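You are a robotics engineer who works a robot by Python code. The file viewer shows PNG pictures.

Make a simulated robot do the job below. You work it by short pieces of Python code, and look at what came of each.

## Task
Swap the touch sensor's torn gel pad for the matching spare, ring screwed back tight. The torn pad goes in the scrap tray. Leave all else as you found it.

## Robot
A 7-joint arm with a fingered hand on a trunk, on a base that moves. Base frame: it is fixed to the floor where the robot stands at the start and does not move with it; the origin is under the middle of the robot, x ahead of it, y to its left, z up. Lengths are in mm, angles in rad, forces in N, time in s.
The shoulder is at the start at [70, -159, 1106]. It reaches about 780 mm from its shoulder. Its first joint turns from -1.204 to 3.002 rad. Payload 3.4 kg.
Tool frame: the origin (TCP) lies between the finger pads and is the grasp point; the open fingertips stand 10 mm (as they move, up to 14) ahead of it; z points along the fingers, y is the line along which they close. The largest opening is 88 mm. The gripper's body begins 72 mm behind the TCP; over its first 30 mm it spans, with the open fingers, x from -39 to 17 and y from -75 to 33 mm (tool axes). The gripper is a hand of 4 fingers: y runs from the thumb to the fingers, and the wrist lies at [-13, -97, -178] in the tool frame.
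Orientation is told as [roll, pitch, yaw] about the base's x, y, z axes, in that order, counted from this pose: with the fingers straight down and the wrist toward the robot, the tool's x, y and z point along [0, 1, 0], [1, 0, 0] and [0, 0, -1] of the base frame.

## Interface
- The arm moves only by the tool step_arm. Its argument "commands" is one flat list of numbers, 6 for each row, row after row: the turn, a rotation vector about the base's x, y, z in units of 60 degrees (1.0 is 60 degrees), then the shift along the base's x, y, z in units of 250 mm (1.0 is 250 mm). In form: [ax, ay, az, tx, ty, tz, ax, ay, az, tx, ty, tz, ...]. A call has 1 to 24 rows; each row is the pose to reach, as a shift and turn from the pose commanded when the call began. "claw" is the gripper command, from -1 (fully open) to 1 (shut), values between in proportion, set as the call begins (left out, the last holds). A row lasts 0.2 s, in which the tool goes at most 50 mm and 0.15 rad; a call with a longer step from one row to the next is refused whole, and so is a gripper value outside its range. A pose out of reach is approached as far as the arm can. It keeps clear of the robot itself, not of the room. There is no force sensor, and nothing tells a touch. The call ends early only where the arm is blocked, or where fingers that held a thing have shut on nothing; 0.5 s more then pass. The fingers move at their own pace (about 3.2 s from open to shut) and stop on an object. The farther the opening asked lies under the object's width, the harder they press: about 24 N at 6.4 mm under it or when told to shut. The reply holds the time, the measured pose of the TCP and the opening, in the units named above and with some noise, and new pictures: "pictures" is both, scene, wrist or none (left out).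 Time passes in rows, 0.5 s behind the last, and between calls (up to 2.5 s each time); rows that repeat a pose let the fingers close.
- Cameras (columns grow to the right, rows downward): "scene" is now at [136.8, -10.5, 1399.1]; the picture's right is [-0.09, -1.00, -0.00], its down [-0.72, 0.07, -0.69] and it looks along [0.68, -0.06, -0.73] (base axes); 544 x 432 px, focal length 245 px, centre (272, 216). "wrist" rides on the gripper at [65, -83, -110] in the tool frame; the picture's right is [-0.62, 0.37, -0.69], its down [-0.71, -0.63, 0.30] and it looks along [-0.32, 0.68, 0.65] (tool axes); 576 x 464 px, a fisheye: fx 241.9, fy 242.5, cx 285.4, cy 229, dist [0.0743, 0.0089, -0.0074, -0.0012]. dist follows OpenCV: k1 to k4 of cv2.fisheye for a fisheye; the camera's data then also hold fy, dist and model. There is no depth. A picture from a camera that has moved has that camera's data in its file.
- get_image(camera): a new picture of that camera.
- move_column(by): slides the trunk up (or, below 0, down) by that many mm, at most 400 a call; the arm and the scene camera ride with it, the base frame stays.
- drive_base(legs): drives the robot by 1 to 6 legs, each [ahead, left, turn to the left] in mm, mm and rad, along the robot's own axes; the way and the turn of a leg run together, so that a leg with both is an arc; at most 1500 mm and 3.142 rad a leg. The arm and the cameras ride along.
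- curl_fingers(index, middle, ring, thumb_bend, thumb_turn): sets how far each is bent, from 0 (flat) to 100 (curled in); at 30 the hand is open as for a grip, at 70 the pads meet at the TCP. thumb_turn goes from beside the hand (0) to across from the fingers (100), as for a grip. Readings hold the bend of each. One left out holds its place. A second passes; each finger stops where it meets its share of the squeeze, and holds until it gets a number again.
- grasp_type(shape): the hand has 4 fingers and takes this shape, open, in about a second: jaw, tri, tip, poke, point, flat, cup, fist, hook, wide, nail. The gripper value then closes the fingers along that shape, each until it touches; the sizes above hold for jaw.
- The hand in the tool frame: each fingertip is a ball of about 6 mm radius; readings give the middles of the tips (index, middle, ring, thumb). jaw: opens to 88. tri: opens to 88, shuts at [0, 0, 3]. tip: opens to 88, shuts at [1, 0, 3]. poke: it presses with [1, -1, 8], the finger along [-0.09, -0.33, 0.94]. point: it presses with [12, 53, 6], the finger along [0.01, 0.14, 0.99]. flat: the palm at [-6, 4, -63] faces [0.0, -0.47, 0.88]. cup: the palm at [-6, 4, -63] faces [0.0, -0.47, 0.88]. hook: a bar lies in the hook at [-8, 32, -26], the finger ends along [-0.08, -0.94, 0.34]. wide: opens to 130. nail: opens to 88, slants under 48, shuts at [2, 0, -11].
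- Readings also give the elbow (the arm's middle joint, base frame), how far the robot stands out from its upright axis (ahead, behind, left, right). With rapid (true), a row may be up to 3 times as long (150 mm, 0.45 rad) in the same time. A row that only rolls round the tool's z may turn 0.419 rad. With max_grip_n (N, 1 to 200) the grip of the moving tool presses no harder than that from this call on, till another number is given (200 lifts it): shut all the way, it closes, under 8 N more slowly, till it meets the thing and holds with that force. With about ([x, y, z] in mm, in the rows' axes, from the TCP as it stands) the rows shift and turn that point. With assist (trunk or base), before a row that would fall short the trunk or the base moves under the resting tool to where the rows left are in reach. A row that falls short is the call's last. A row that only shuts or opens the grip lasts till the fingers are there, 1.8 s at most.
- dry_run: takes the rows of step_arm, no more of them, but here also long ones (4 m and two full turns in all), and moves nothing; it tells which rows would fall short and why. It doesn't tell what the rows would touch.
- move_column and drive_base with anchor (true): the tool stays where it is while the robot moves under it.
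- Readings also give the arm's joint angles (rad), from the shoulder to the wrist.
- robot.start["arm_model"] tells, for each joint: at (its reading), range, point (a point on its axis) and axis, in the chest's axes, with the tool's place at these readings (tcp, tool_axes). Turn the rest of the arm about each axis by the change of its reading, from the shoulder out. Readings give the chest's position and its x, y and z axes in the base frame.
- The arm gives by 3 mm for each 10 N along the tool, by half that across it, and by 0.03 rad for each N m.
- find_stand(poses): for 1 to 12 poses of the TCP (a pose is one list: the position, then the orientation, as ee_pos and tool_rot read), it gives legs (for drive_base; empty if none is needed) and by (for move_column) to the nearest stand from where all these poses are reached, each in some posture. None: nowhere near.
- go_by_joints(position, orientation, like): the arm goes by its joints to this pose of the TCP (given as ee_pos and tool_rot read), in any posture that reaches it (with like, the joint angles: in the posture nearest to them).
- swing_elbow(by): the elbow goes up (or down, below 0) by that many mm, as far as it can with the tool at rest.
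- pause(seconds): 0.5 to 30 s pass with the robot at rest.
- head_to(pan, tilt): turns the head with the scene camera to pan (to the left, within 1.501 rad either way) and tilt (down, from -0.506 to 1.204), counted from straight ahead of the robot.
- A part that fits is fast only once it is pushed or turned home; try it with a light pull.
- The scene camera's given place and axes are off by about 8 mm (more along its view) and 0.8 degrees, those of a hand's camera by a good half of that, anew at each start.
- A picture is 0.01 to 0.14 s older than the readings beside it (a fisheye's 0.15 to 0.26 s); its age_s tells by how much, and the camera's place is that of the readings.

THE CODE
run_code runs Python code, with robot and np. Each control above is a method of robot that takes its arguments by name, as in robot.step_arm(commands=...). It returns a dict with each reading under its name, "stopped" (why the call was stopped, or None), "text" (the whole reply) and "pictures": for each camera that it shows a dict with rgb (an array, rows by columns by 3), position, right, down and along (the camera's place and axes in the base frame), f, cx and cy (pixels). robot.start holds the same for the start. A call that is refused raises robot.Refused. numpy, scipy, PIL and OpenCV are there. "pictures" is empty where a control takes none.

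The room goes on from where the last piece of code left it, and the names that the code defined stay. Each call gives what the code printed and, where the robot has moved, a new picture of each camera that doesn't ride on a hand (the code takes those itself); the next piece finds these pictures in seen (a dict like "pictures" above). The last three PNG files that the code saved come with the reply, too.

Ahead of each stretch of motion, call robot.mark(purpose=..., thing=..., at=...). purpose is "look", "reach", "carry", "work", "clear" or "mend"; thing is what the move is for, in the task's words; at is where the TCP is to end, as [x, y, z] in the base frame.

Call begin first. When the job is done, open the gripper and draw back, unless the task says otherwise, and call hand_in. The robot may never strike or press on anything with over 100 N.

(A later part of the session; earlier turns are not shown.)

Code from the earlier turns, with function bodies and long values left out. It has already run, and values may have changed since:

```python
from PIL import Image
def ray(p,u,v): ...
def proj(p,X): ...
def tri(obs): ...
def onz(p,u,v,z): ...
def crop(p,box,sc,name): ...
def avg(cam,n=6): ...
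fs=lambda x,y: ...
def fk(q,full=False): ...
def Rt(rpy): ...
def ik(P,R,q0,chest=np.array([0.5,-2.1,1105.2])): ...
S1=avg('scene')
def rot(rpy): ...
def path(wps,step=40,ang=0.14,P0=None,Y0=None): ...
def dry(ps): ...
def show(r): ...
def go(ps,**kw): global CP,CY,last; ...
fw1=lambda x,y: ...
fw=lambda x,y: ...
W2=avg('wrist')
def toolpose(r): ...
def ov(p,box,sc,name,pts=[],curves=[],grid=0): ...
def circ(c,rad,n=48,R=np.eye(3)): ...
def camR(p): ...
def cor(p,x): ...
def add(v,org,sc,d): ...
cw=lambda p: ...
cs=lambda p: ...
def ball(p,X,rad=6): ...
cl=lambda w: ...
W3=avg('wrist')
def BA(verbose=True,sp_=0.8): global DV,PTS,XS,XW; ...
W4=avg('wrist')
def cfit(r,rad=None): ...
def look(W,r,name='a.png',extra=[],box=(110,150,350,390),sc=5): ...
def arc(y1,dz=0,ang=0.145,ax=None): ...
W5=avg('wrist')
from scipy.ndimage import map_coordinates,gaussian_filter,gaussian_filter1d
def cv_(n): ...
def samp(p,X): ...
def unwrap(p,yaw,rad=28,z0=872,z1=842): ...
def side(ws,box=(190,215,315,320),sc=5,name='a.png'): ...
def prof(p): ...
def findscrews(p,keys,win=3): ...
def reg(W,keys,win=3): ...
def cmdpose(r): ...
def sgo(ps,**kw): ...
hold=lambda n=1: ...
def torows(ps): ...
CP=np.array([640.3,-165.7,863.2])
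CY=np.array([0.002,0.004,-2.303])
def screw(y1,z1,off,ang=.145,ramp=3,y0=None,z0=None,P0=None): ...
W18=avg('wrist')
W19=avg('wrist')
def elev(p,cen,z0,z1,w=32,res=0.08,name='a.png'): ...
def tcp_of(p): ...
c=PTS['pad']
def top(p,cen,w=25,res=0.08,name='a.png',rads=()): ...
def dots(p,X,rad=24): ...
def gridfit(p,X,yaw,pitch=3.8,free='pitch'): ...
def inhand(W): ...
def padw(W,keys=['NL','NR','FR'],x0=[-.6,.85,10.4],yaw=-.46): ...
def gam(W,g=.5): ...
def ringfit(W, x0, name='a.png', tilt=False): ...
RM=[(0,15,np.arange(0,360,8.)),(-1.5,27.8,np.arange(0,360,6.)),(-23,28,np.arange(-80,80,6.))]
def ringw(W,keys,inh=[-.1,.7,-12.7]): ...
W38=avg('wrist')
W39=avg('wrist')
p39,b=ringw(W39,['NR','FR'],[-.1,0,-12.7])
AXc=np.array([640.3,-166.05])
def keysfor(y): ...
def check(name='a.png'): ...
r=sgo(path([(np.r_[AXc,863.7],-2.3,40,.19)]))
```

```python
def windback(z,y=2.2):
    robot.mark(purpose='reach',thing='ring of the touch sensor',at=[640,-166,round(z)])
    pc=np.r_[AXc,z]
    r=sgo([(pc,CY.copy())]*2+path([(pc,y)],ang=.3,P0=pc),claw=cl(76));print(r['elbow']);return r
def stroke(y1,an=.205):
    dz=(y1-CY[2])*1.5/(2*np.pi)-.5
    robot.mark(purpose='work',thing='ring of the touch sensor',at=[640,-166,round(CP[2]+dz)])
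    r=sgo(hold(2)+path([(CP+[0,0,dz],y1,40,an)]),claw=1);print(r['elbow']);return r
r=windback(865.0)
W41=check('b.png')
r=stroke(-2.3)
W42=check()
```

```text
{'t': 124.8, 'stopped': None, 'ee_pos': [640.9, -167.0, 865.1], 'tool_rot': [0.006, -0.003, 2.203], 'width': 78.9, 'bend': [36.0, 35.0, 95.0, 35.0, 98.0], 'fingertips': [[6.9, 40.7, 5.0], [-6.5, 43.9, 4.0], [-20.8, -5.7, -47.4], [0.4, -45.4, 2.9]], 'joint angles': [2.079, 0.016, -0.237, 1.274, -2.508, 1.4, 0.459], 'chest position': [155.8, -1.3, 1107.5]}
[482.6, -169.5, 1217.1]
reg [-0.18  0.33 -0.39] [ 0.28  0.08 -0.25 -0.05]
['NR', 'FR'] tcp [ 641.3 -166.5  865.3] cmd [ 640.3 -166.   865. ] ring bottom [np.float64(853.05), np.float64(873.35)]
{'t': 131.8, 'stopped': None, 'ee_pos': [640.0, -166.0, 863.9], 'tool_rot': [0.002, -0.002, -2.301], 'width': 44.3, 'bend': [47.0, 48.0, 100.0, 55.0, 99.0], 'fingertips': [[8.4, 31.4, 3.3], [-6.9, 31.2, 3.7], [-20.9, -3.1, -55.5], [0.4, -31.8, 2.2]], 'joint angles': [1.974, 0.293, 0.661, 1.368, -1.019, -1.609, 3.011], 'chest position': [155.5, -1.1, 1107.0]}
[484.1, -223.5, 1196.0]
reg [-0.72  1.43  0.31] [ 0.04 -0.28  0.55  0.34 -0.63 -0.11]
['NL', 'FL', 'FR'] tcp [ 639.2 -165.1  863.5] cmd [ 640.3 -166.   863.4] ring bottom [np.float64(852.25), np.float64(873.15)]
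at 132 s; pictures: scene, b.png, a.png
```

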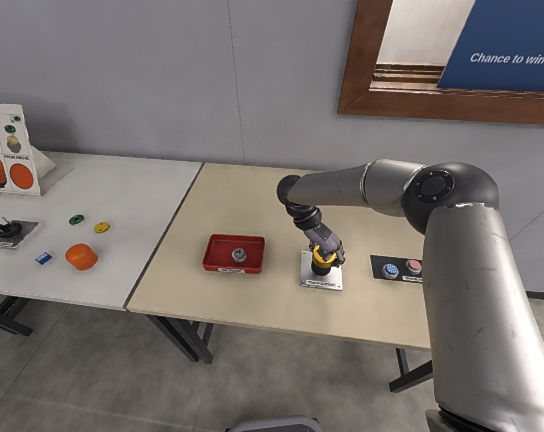

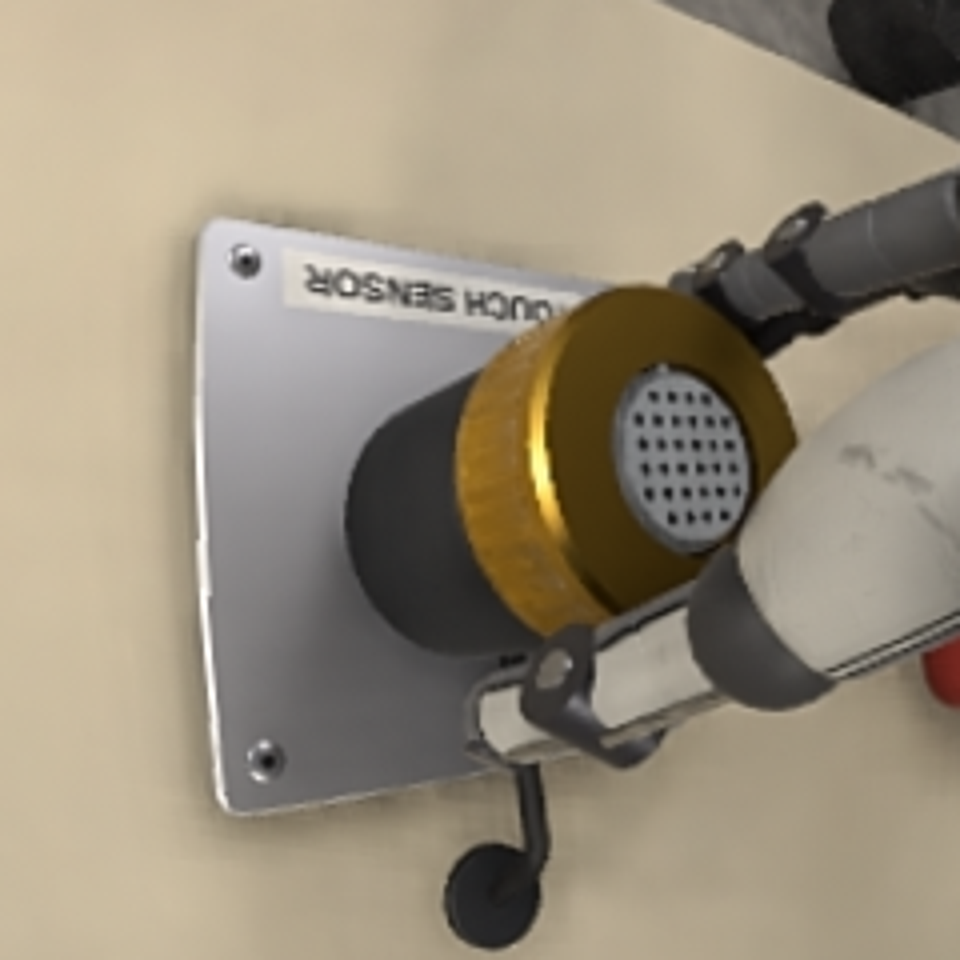

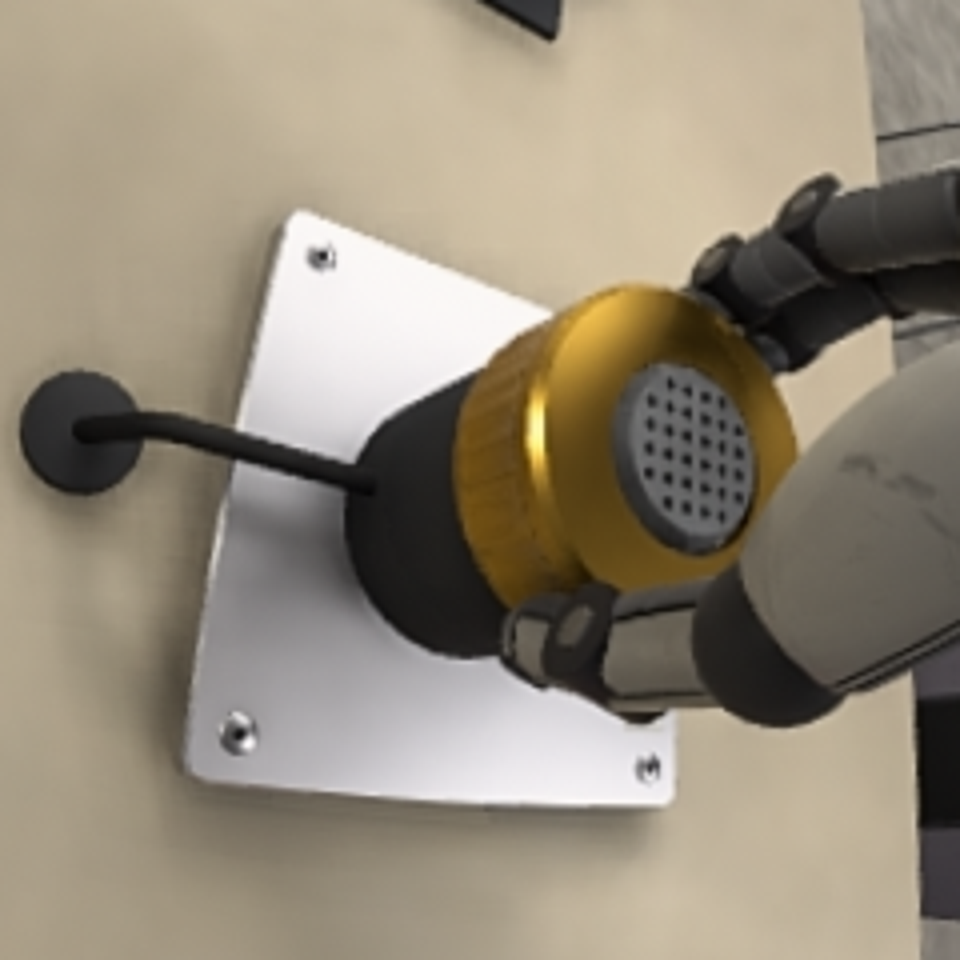

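```python
r=windback(863.9)
W43=check('b.png')
r=stroke(-2.3)
W44=check()
```

```text
{'t': 136.6, 'stopped': None, 'ee_pos': [640.1, -165.1, 862.4], 'tool_rot': [0.002, 0.003, 2.202], 'width': 76.6, 'bend': [35.0, 35.0, 95.0, 35.0, 98.0], 'fingertips': [[6.7, 43.9, 3.2], [-7.1, 44.8, 3.8], [-21.3, -5.8, -46.1], [-0.1, -45.0, 3.3]], 'joint angles': [2.082, 0.016, -0.234, 1.286, -2.51, 1.386, 0.454], 'chest position': [155.7, -1.3, 1107.3]}
[480.2, -168.6, 1218.4]
reg [ 0.17  0.53 -0.72] [ 0.49  0.15 -0.42 -0.07]
['NR', 'FR'] tcp [ 640.6 -166.3  863.5] cmd [ 640.3 -166.   863.9] ring bottom [np.float64(852.2), np.float64(873.25)]
{'t': 143.6, 'stopped': None, 'ee_pos': [640.6, -165.3, 861.7], 'tool_rot': [-0.001, 0.0, -2.304], 'width': 44.6, 'bend': [48.0, 48.0, 100.0, 55.0, 99.0], 'fingertips': [[6.9, 30.5, 3.4], [-7.3, 31.0, 2.1], [-21.3, -4.0, -55.4], [1.3, -32.1, 2.7]], 'joint angles': [1.972, 0.293, 0.656, 1.368, -1.014, -1.602, 3.011], 'chest position': [156.8, -1.4, 1107.4]}
[482.4, -222.2, 1193.3]
reg [-0.3   0.86 -0.88] [-0.11 -0.31  0.5   0.27 -0.52 -0.03]
['NL', 'FL', 'FR'] tcp [ 639.8 -165.9  861.9] cmd [ 640.3 -166.   862.3] ring bottom [np.float64(851.05), np.float64(873.0)]
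at 144 s; pictures: scene, b.png, a.png
```

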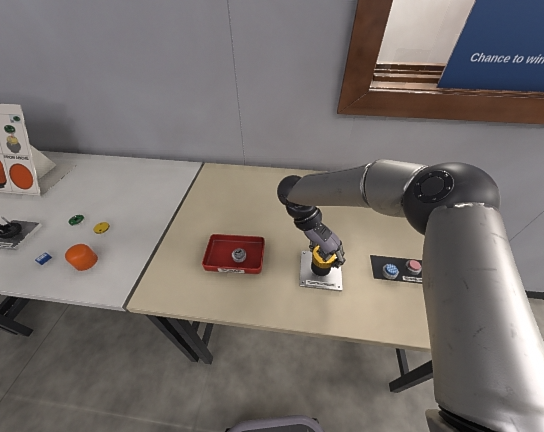

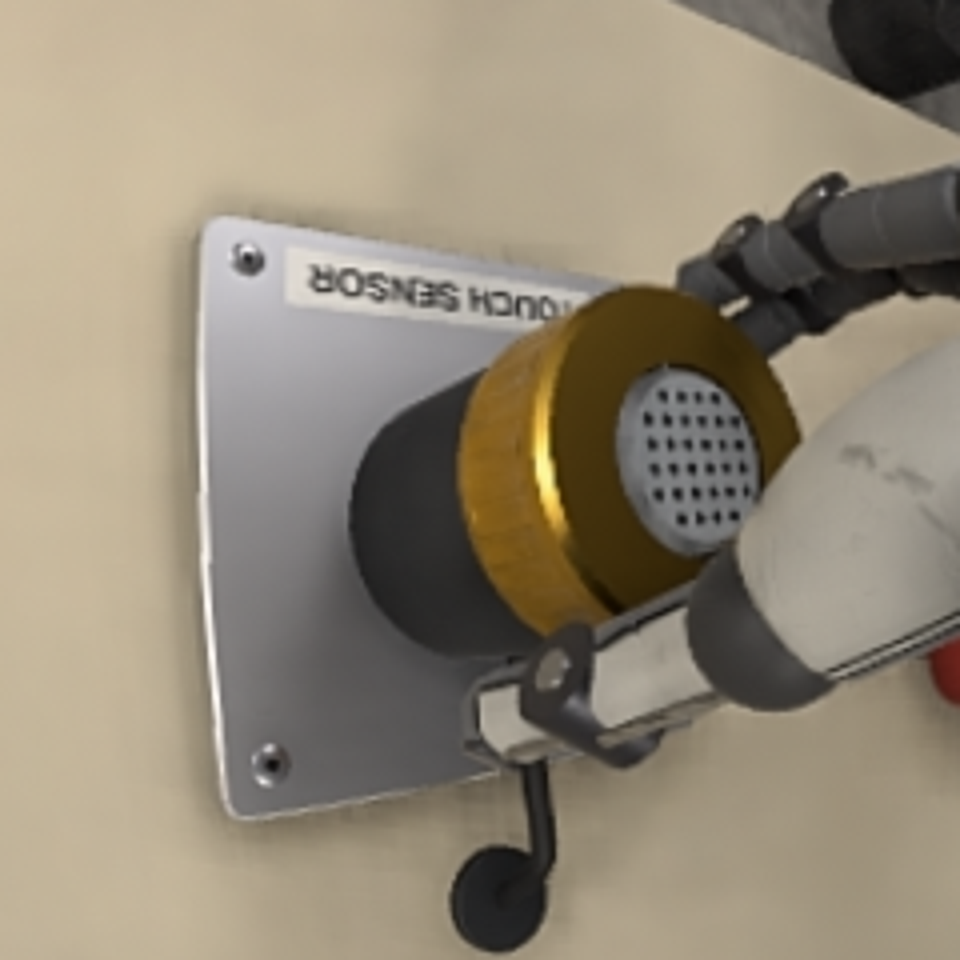

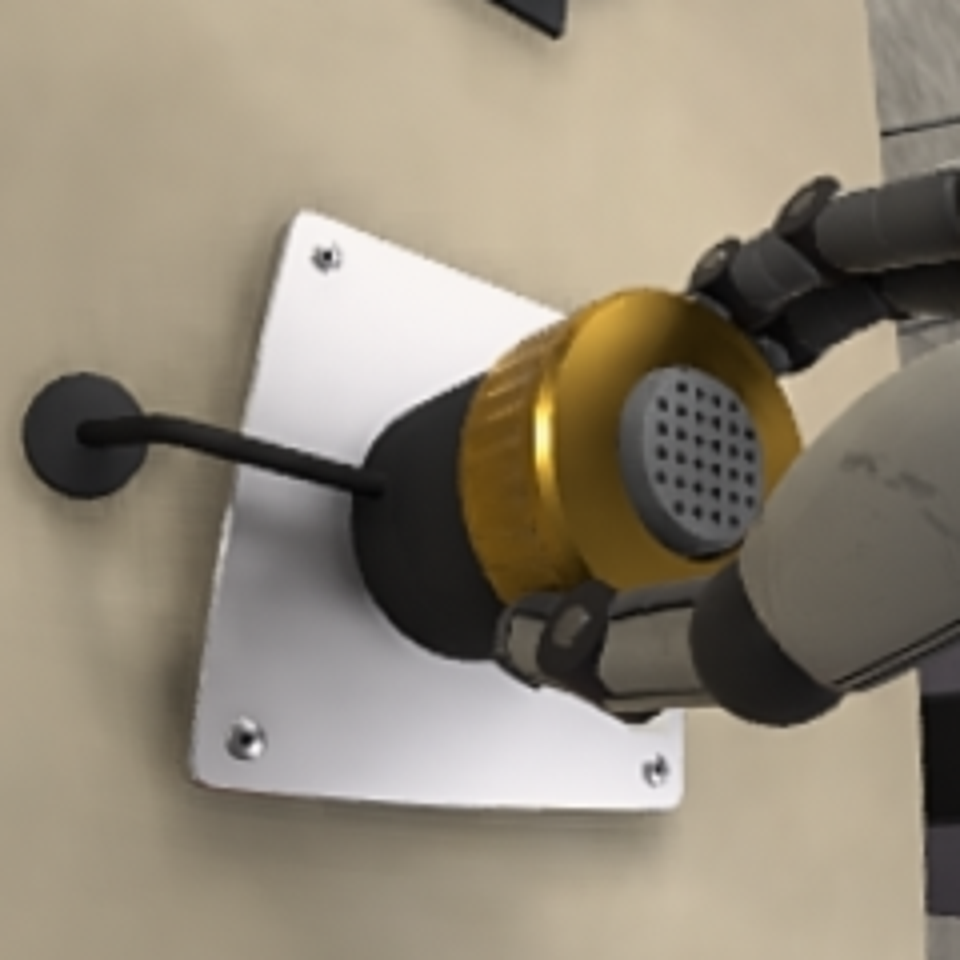

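```python
r=windback(862.9)
W45=check('b.png')
r=stroke(-2.3)
W46=check()
```

```text
{'t': 148.5, 'stopped': None, 'ee_pos': [641.7, -165.8, 862.8], 'tool_rot': [0.005, -0.003, 2.205], 'width': 76.8, 'bend': [35.0, 35.0, 95.0, 36.0, 98.0], 'fingertips': [[7.9, 44.0, 3.2], [-7.9, 43.1, 4.0], [-20.6, -5.6, -47.0], [-1.0, -44.9, 2.8]], 'joint angles': [2.079, 0.019, -0.227, 1.276, -2.517, 1.391, 0.463], 'chest position': [154.5, -0.8, 1107.0]}
[481.8, -171.8, 1219.7]
reg [-0.85  0.45 -0.64] [ 0.09  0.1  -0.09 -0.13]
['NR', 'FR'] tcp [ 640.4 -165.8  864. ] cmd [ 640.3 -166.   862.9] ring bottom [np.float64(851.05), np.float64(872.6)]
{'t': 155.4, 'stopped': None, 'ee_pos': [638.0, -165.0, 862.1], 'tool_rot': [0.002, 0.001, -2.297], 'width': 44.0, 'bend': [48.0, 48.0, 100.0, 54.0, 100.0], 'fingertips': [[8.5, 30.6, 3.1], [-8.0, 29.9, 3.3], [-21.0, -2.9, -55.1], [-0.2, -32.8, 3.1]], 'joint angles': [1.972, 0.293, 0.656, 1.372, -1.019, -1.599, 3.007], 'chest position': [154.0, -0.3, 1107.1]}
[483.0, -220.9, 1193.5]
reg [-0.43  1.28 -0.68] [-0.08 -0.39  0.62  0.39 -0.68 -0.08]
['NL', 'FL', 'FR'] tcp [ 639.  -165.4  861.6] cmd [ 640.3 -166.   861.3] ring bottom [np.float64(849.85), np.float64(872.15)]
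at 155 s; pictures: scene, b.png, a.png
```

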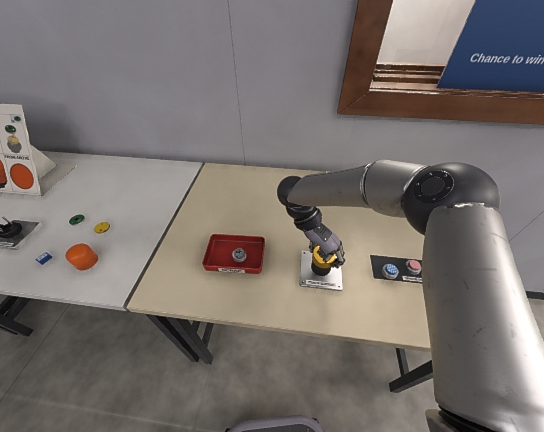

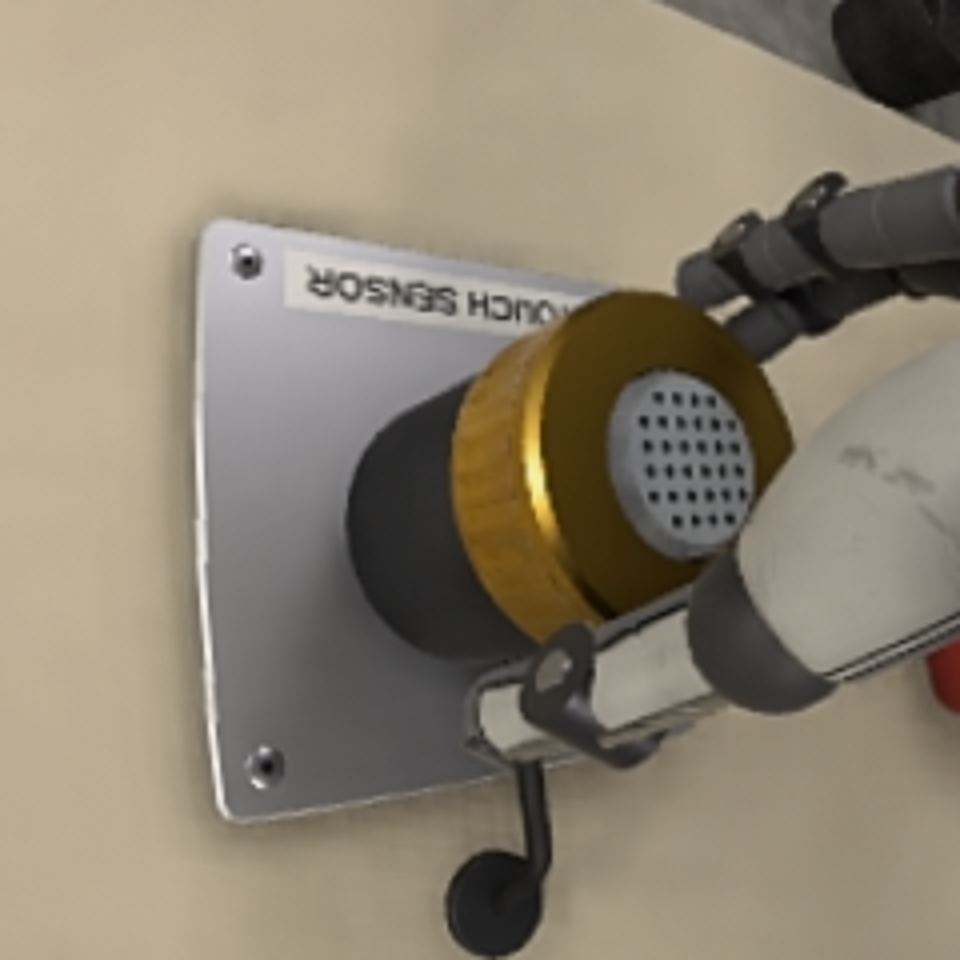

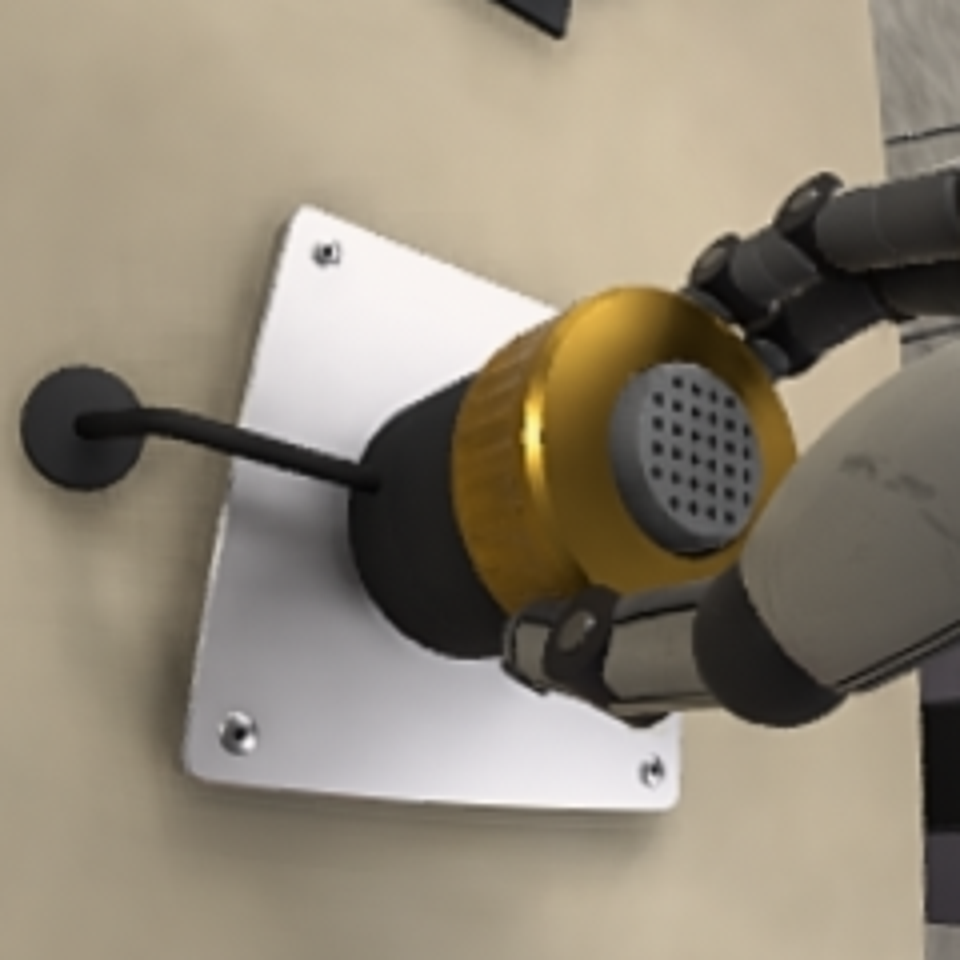

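```python
r=windback(861.8)
W47=check('b.png')
r=stroke(1.0,.12)
W48=check()
side([W47,W48],sc=7,name='b.png')
```

```text
{'t': 160.2, 'stopped': None, 'ee_pos': [639.3, -166.0, 861.5], 'tool_rot': [0.001, 0.001, 2.2], 'width': 76.7, 'bend': [35.0, 35.0, 95.0, 35.0, 98.0], 'fingertips': [[7.1, 43.6, 3.1], [-8.1, 44.8, 3.9], [-20.4, -5.9, -45.5], [1.0, -44.9, 3.4]], 'joint angles': [2.077, 0.012, -0.241, 1.285, -2.501, 1.386, 0.447], 'chest position': [154.6, -0.6, 1106.9]}
[482.2, -167.3, 1217.9]
reg [ 1.02  0.6  -0.11] [ 0.47  0.08 -0.37  0.04]
['NR', 'FR'] tcp [ 640.6 -166.3  861.5] cmd [ 640.3 -166.   861.8] ring bottom [np.float64(849.75), np.float64(871.25)]
{'t': 164.4, 'stopped': None, 'ee_pos': [637.7, -164.8, 859.1], 'tool_rot': [0.004, 0.0, 1.02], 'width': 42.4, 'bend': [49.0, 46.0, 100.0, 52.0, 100.0], 'fingertips': [[11.1, 29.5, 2.9], [-7.6, 32.3, 3.2], [-21.0, -3.6, -55.3], [-7.6, -30.6, 2.4]], 'joint angles': [2.337, 0.07, -0.251, 1.847, -1.826, 0.768, 0.787], 'chest position': [154.8, -0.9, 1107.8]}
[446.2, -186.0, 1281.8]
reg [-0.49 -0.68 -0.24] [-0.09  0.1  -0.02 -0.2   0.08  0.2 ]
['NL', 'NR', 'FR'] tcp [ 636.9 -165.3  860.7] cmd [ 640.3 -166.   861. ] ring bottom [np.float64(849.3), np.float64(871.0)]
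at 164 s; pictures: scene, a.png, b.png
```

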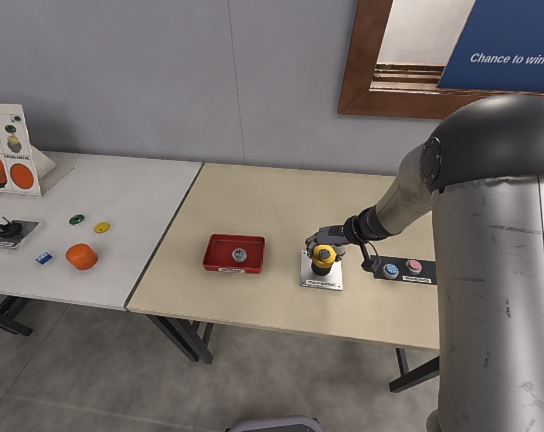

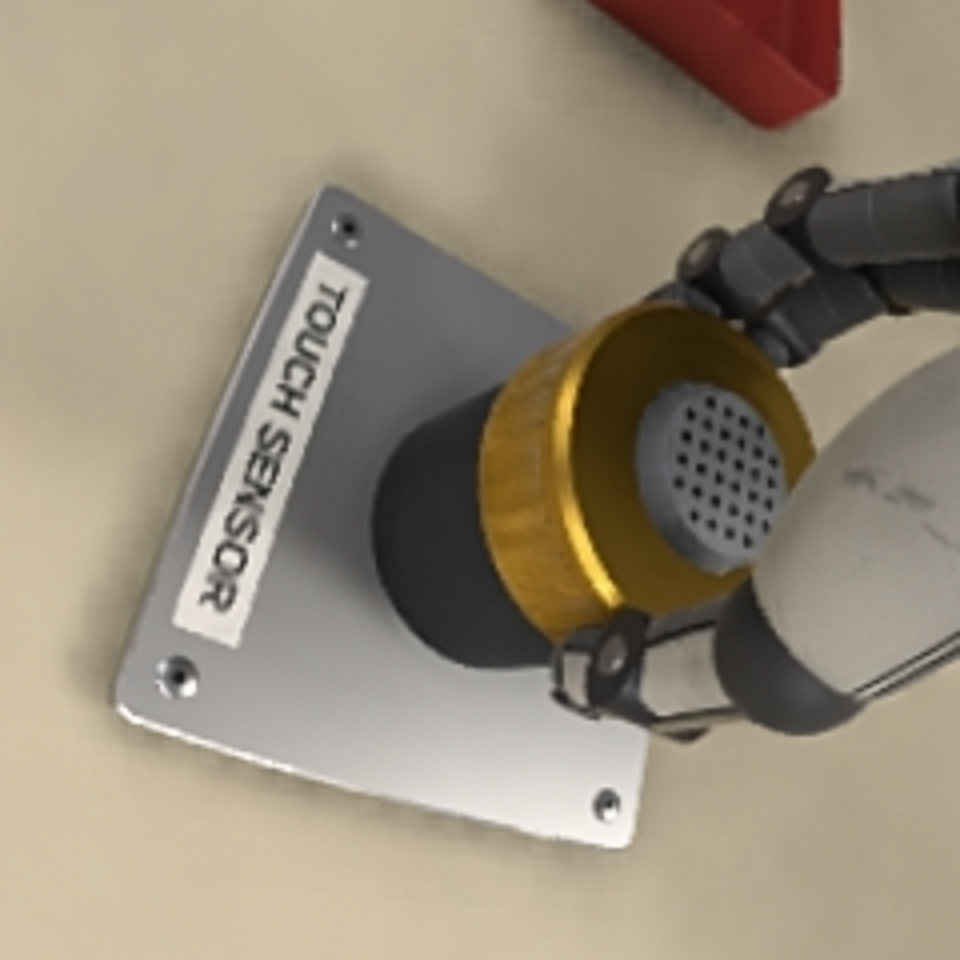

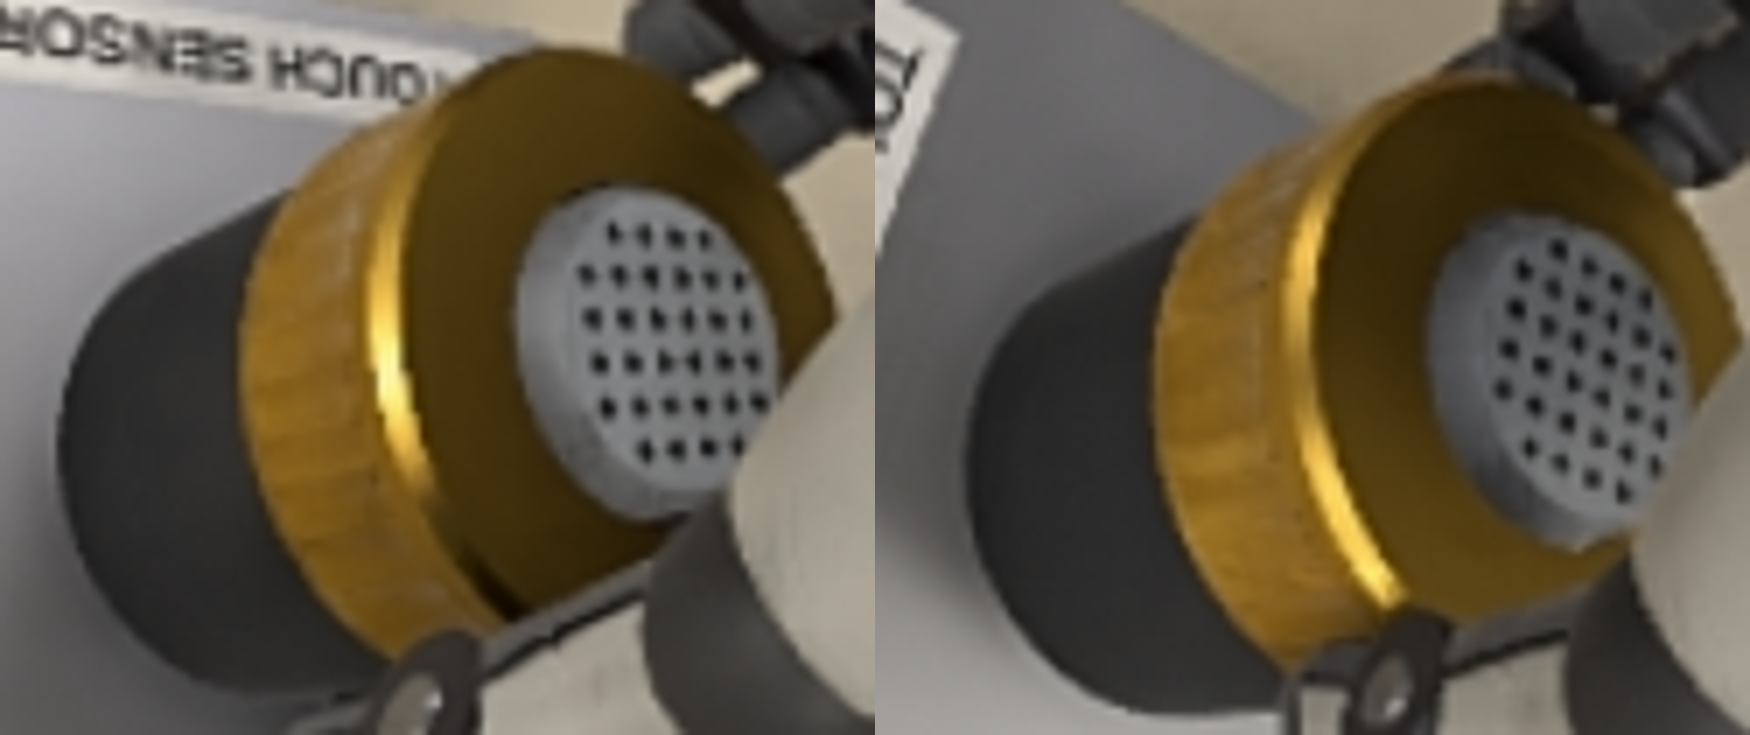

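```python
robot.mark(purpose='work',thing='ring of the touch sensor',at=[640,-166,861])
r=sgo(path([(CP,0.8,40,.07)]))
W49=check()
pa=reg(W48,['NL','NR','FR'],2.5);pb=reg(W49,['NL','NR','FR'],2.5)
us=[unwrap(pa,.9),unwrap(pb,.9),unwrap(cv_('W3'),.9),unwrap(reg(W47,['NR','FR'],2.5),.9+.85)]
hp=[128+8*(u-gaussian_filter(u,(0,40,0)))[...,[0,0,0]] for u in us]
Image.fromarray(np.clip(np.vstack(us[:2]+hp),0,255).astype(np.uint8)).save('b.png')
```

```text
{'t': 165.6, 'stopped': None, 'ee_pos': [632.6, -158.1, 861.7], 'tool_rot': [0.015, -0.001, 0.812], 'width': 36.3, 'bend': [53.0, 48.0, 100.0, 56.0, 92.0], 'fingertips': [[9.4, 23.2, 3.4], [-6.6, 31.4, 2.9], [-21.0, -3.6, -55.3], [14.1, -21.0, 1.9]], 'joint angles': [2.382, 0.096, -0.202, 1.944, -1.653, 0.618, 0.785], 'chest position': [153.4, 1.9, 1107.9]}
reg [-0.38 -0.22  0.45] [-0.78  0.34  0.08 -0.25  0.75 -0.13]
['NL', 'NR', 'FR'] tcp [ 632.6 -158.3  861.5] cmd [ 640.3 -166.   861. ] ring bottom [np.float64(849.5), np.float64(872.05)]
reg [-0.49 -0.68 -0.24] [-0.09  0.1  -0.02 -0.2   0.08  0.2 ]
reg [-0.38 -0.22  0.45] [-0.78  0.34  0.08 -0.25  0.75 -0.13]
reg [ 1.02  0.6  -0.11] [ 0.47  0.08 -0.37  0.04]
at 166 s; pictures: scene, a.png, b.png
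```

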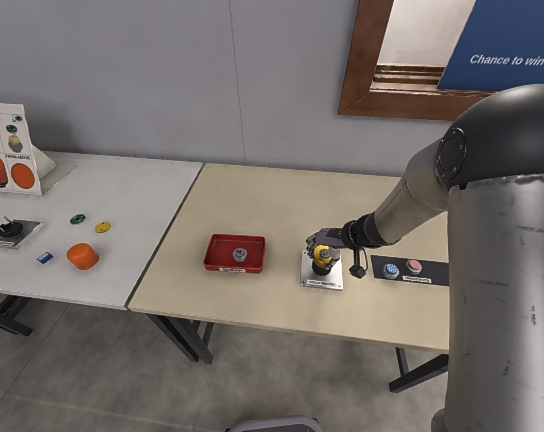

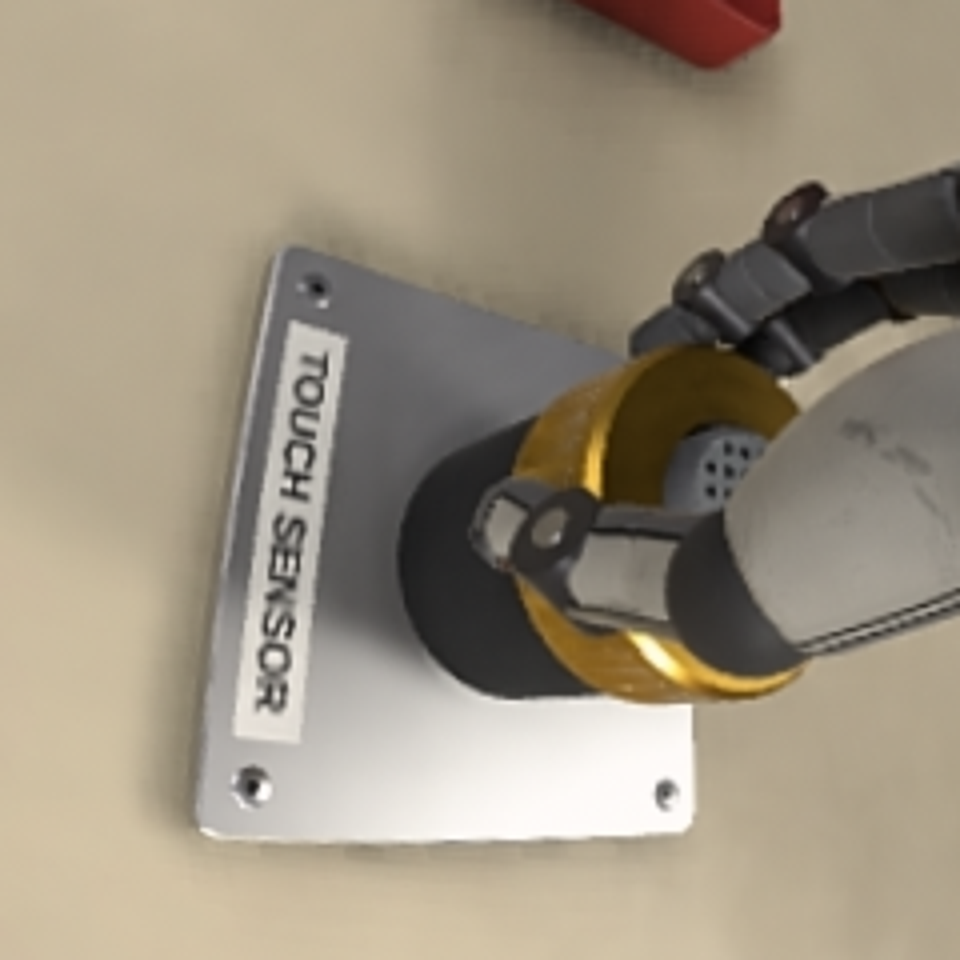

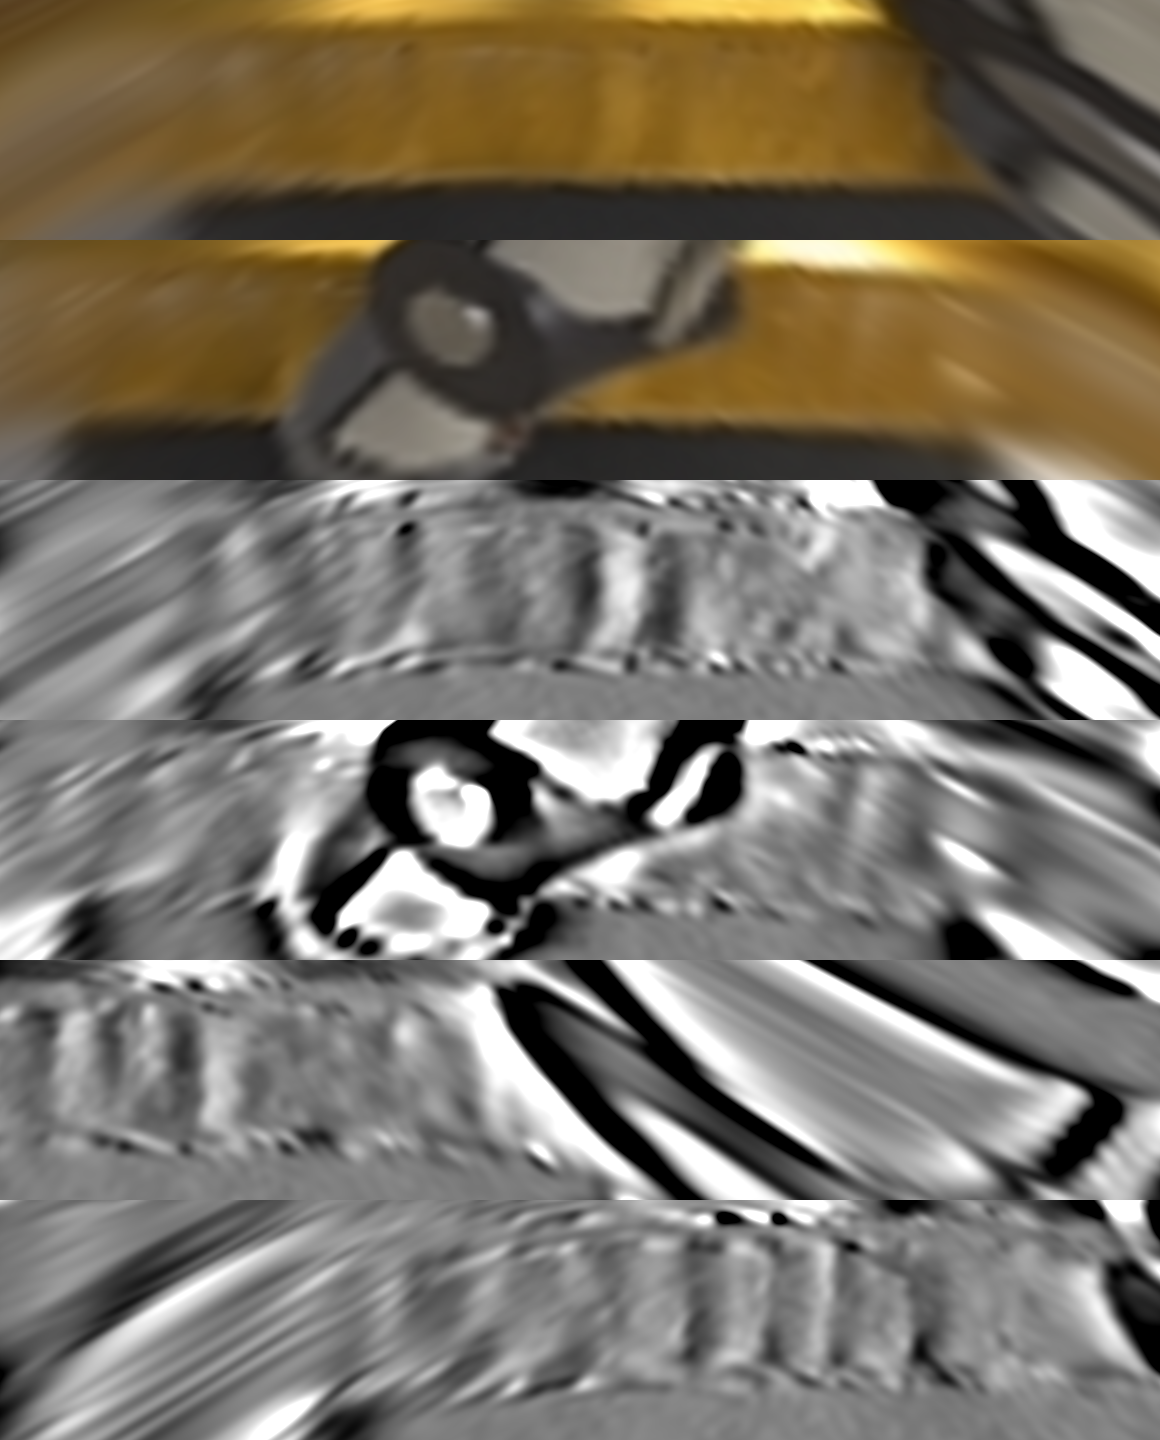

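```python
robot.mark(purpose='clear',thing='ring of the touch sensor',at=[636,-162,900])
g=np.array([636,-161.8,861.3])
r=sgo([((CP+g)/2,CY.copy())]+[(g,CY.copy())]*5+path([(g+[0,0,39],.8,13)],P0=g),claw=-1)
W50=avg('wrist');r50=r
p50=reg(W50,['NL','NR','FR'],2.5);print(prof(p50))
gridfit(p50,[640,-166.4,876.5],-.22,3.75,'all')
def ringm(p,zt):
    az=np.arctan2(*(p['position'][:2]-c[:2])[::-1]);o=[]
    for dz,rad,angs in RM:
        a=az+np.radians(angs);o.append(np.array([640.35,-166.2,zt])+np.stack([rad*np.cos(a),rad*np.sin(a),0*a+dz],1))
    return o
ov(p50,(170,220,310,350),8,'a.png',curves=ringm(p50,872.2))
p2=reg(W2,['NL','NR','FL'],2.5);print(prof(p2))
ov(p2,(150,220,290,350),8,'b.png',curves=ringm(p2,872.2))
```

```text
{'t': 168.0, 'stopped': None, 'ee_pos': [634.0, -162.1, 900.8], 'tool_rot': [0.005, -0.001, 0.799], 'width': 85.8, 'bend': [30.0, 30.0, 95.0, 33.0, 98.0], 'fingertips': [[7.7, 50.4, 2.2], [-8.2, 50.1, 3.1], [-21.2, -6.0, -45.9], [0.0, -50.4, 0.8]], 'joint angles': [2.501, 0.033, -0.246, 1.981, -1.731, 0.661, 0.916], 'chest position': [155.6, -0.9, 1108.7]}
reg [-1.03 -0.27 -0.98] [-0.09 -0.32  0.53 -0.81 -0.56  1.41]
[np.float64(849.0), np.float64(871.25)]
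all [ 640.278 -167.87   876.064   -0.22     0.002    0.01     3.75 ] 32 0.08
reg [-0.56 -0.15 -0.02] [-0.14  0.08 -0.17 -0.07  0.34  0.06]
[np.float64(849.7), np.float64(873.1)]
at 168 s; pictures: scene, a.png, b.png
```

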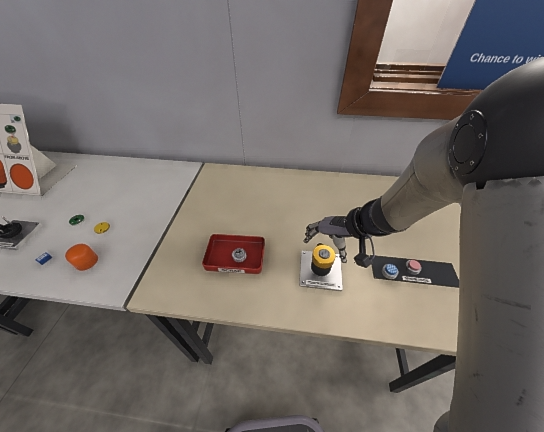

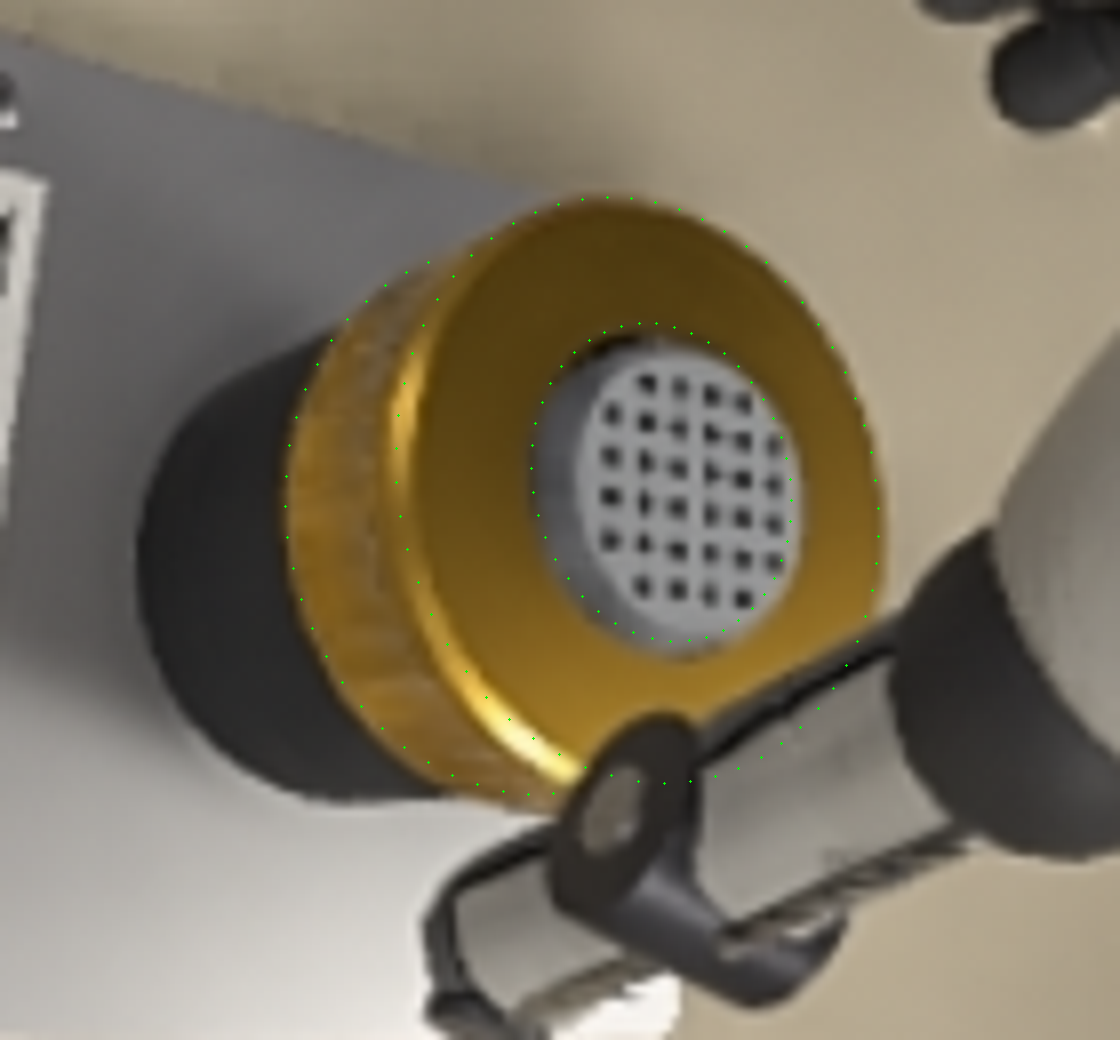

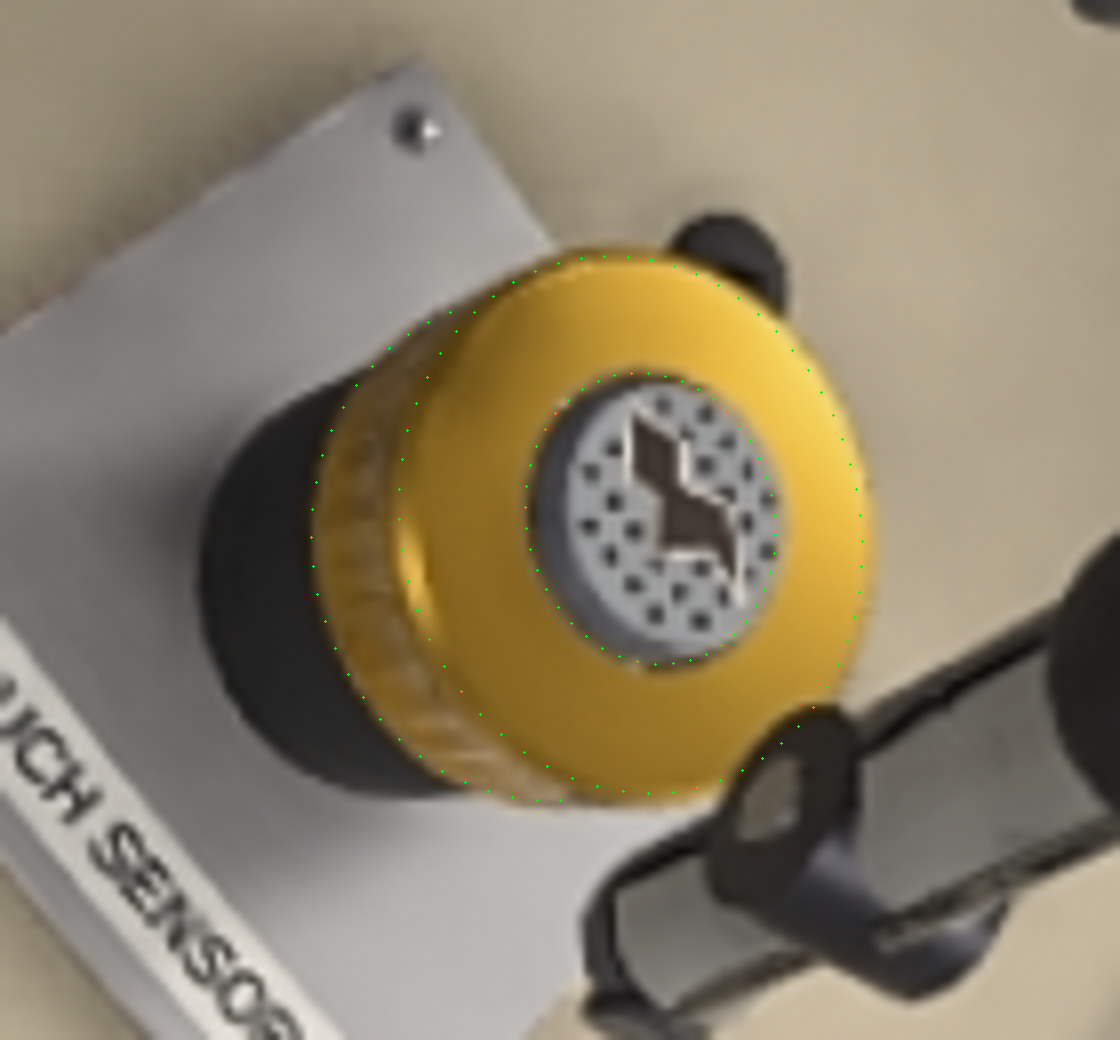

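```python
W50=avg('wrist',16)
p50=reg(W50,['NL','NR'],2.5);print(prof(p50))
us=[unwrap(pa,.9),unwrap(p50,.9),unwrap(pb,.9)]
hp=[128+8*(u-gaussian_filter(u,(0,40,0)))[...,[0,0,0]] for u in us]
Image.fromarray(np.clip(np.vstack(us[:2]+hp),0,255).astype(np.uint8)).save('b.png')
```

```text
reg [-0.79  0.06 -1.16] [-0.14  0.18  0.03 -0.16]
[np.float64(849.65), np.float64(871.75)]
at 168 s; pictures: b.png
```

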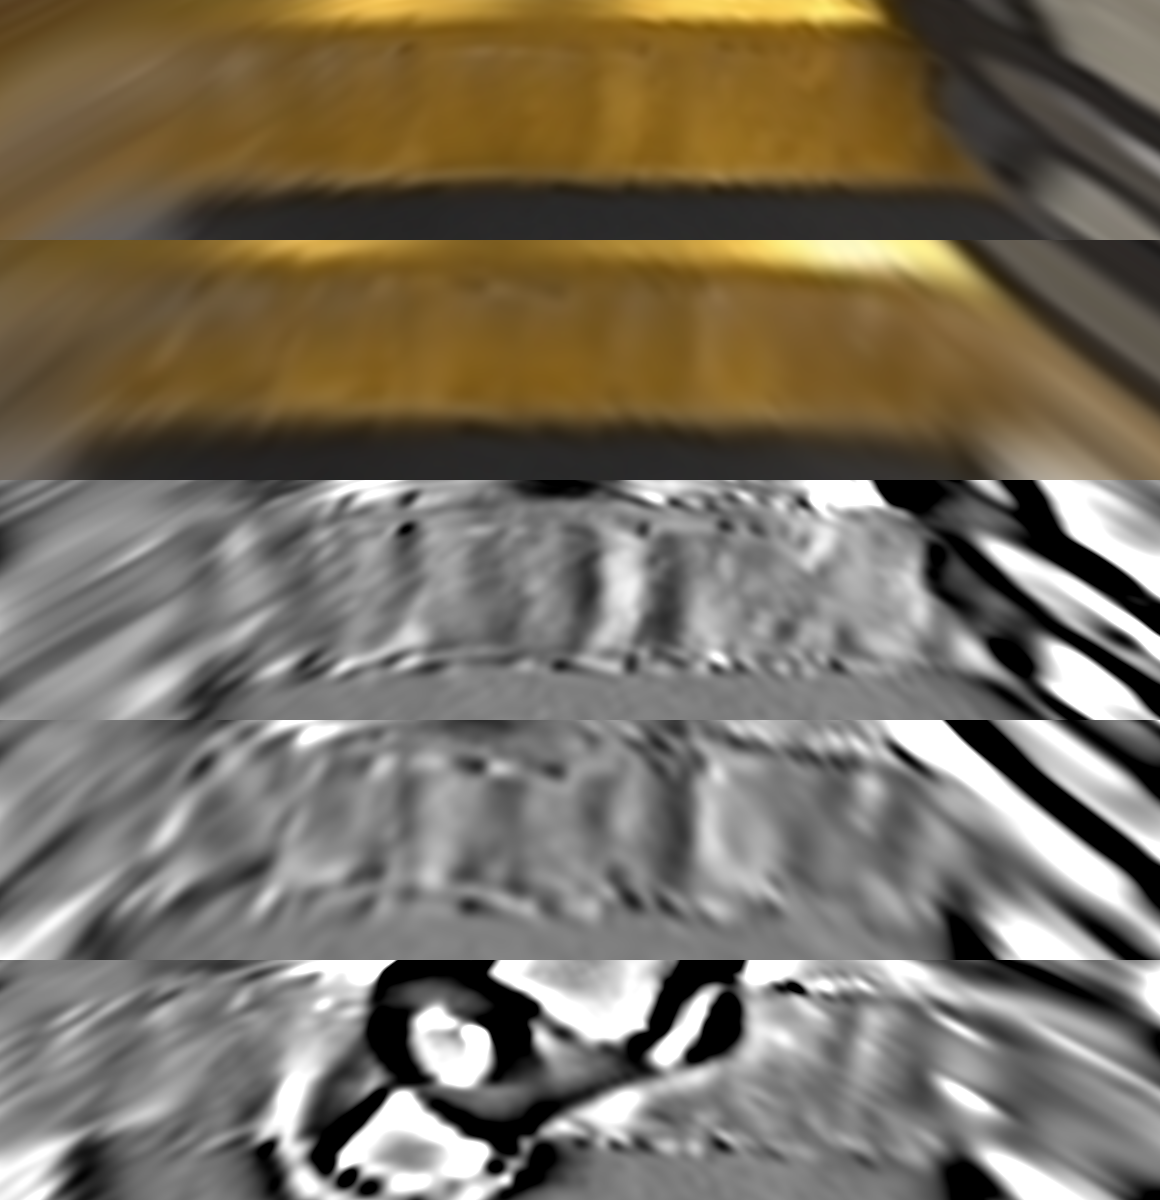

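```python
robot.mark(purpose='clear',thing='touch sensor',at=[560,-340,1000])
r=sgo(path([([625,-185,940],.75,25),([560,-340,1000],.5,35)]))
S51=avg('scene')
a=crop(S1,(180,210,480,330),5,'a.png');b=crop(S51,(180,210,480,330),5,'a.png')
Image.fromarray(np.vstack([np.array(a),np.array(b)])).save('a.png')
crop(avg('wrist'),(0,0,576,464),2,'b.png')
```

```text
{'t': 170.7, 'stopped': None, 'ee_pos': [559.4, -339.3, 1001.0], 'tool_rot': [-0.002, -0.001, 0.501], 'width': 85.8, 'bend': [30.0, 30.0, 95.0, 33.0, 98.0], 'fingertips': [[7.7, 50.4, 2.2], [-8.2, 50.1, 3.1], [-21.2, -6.0, -45.9], [0.0, -50.4, 0.8]], 'joint angles': [2.723, 0.056, -0.838, 2.002, -1.979, 1.005, 1.089], 'chest position': [154.8, -0.8, 1107.9]}
at 171 s; pictures: scene, a.png, b.png
```

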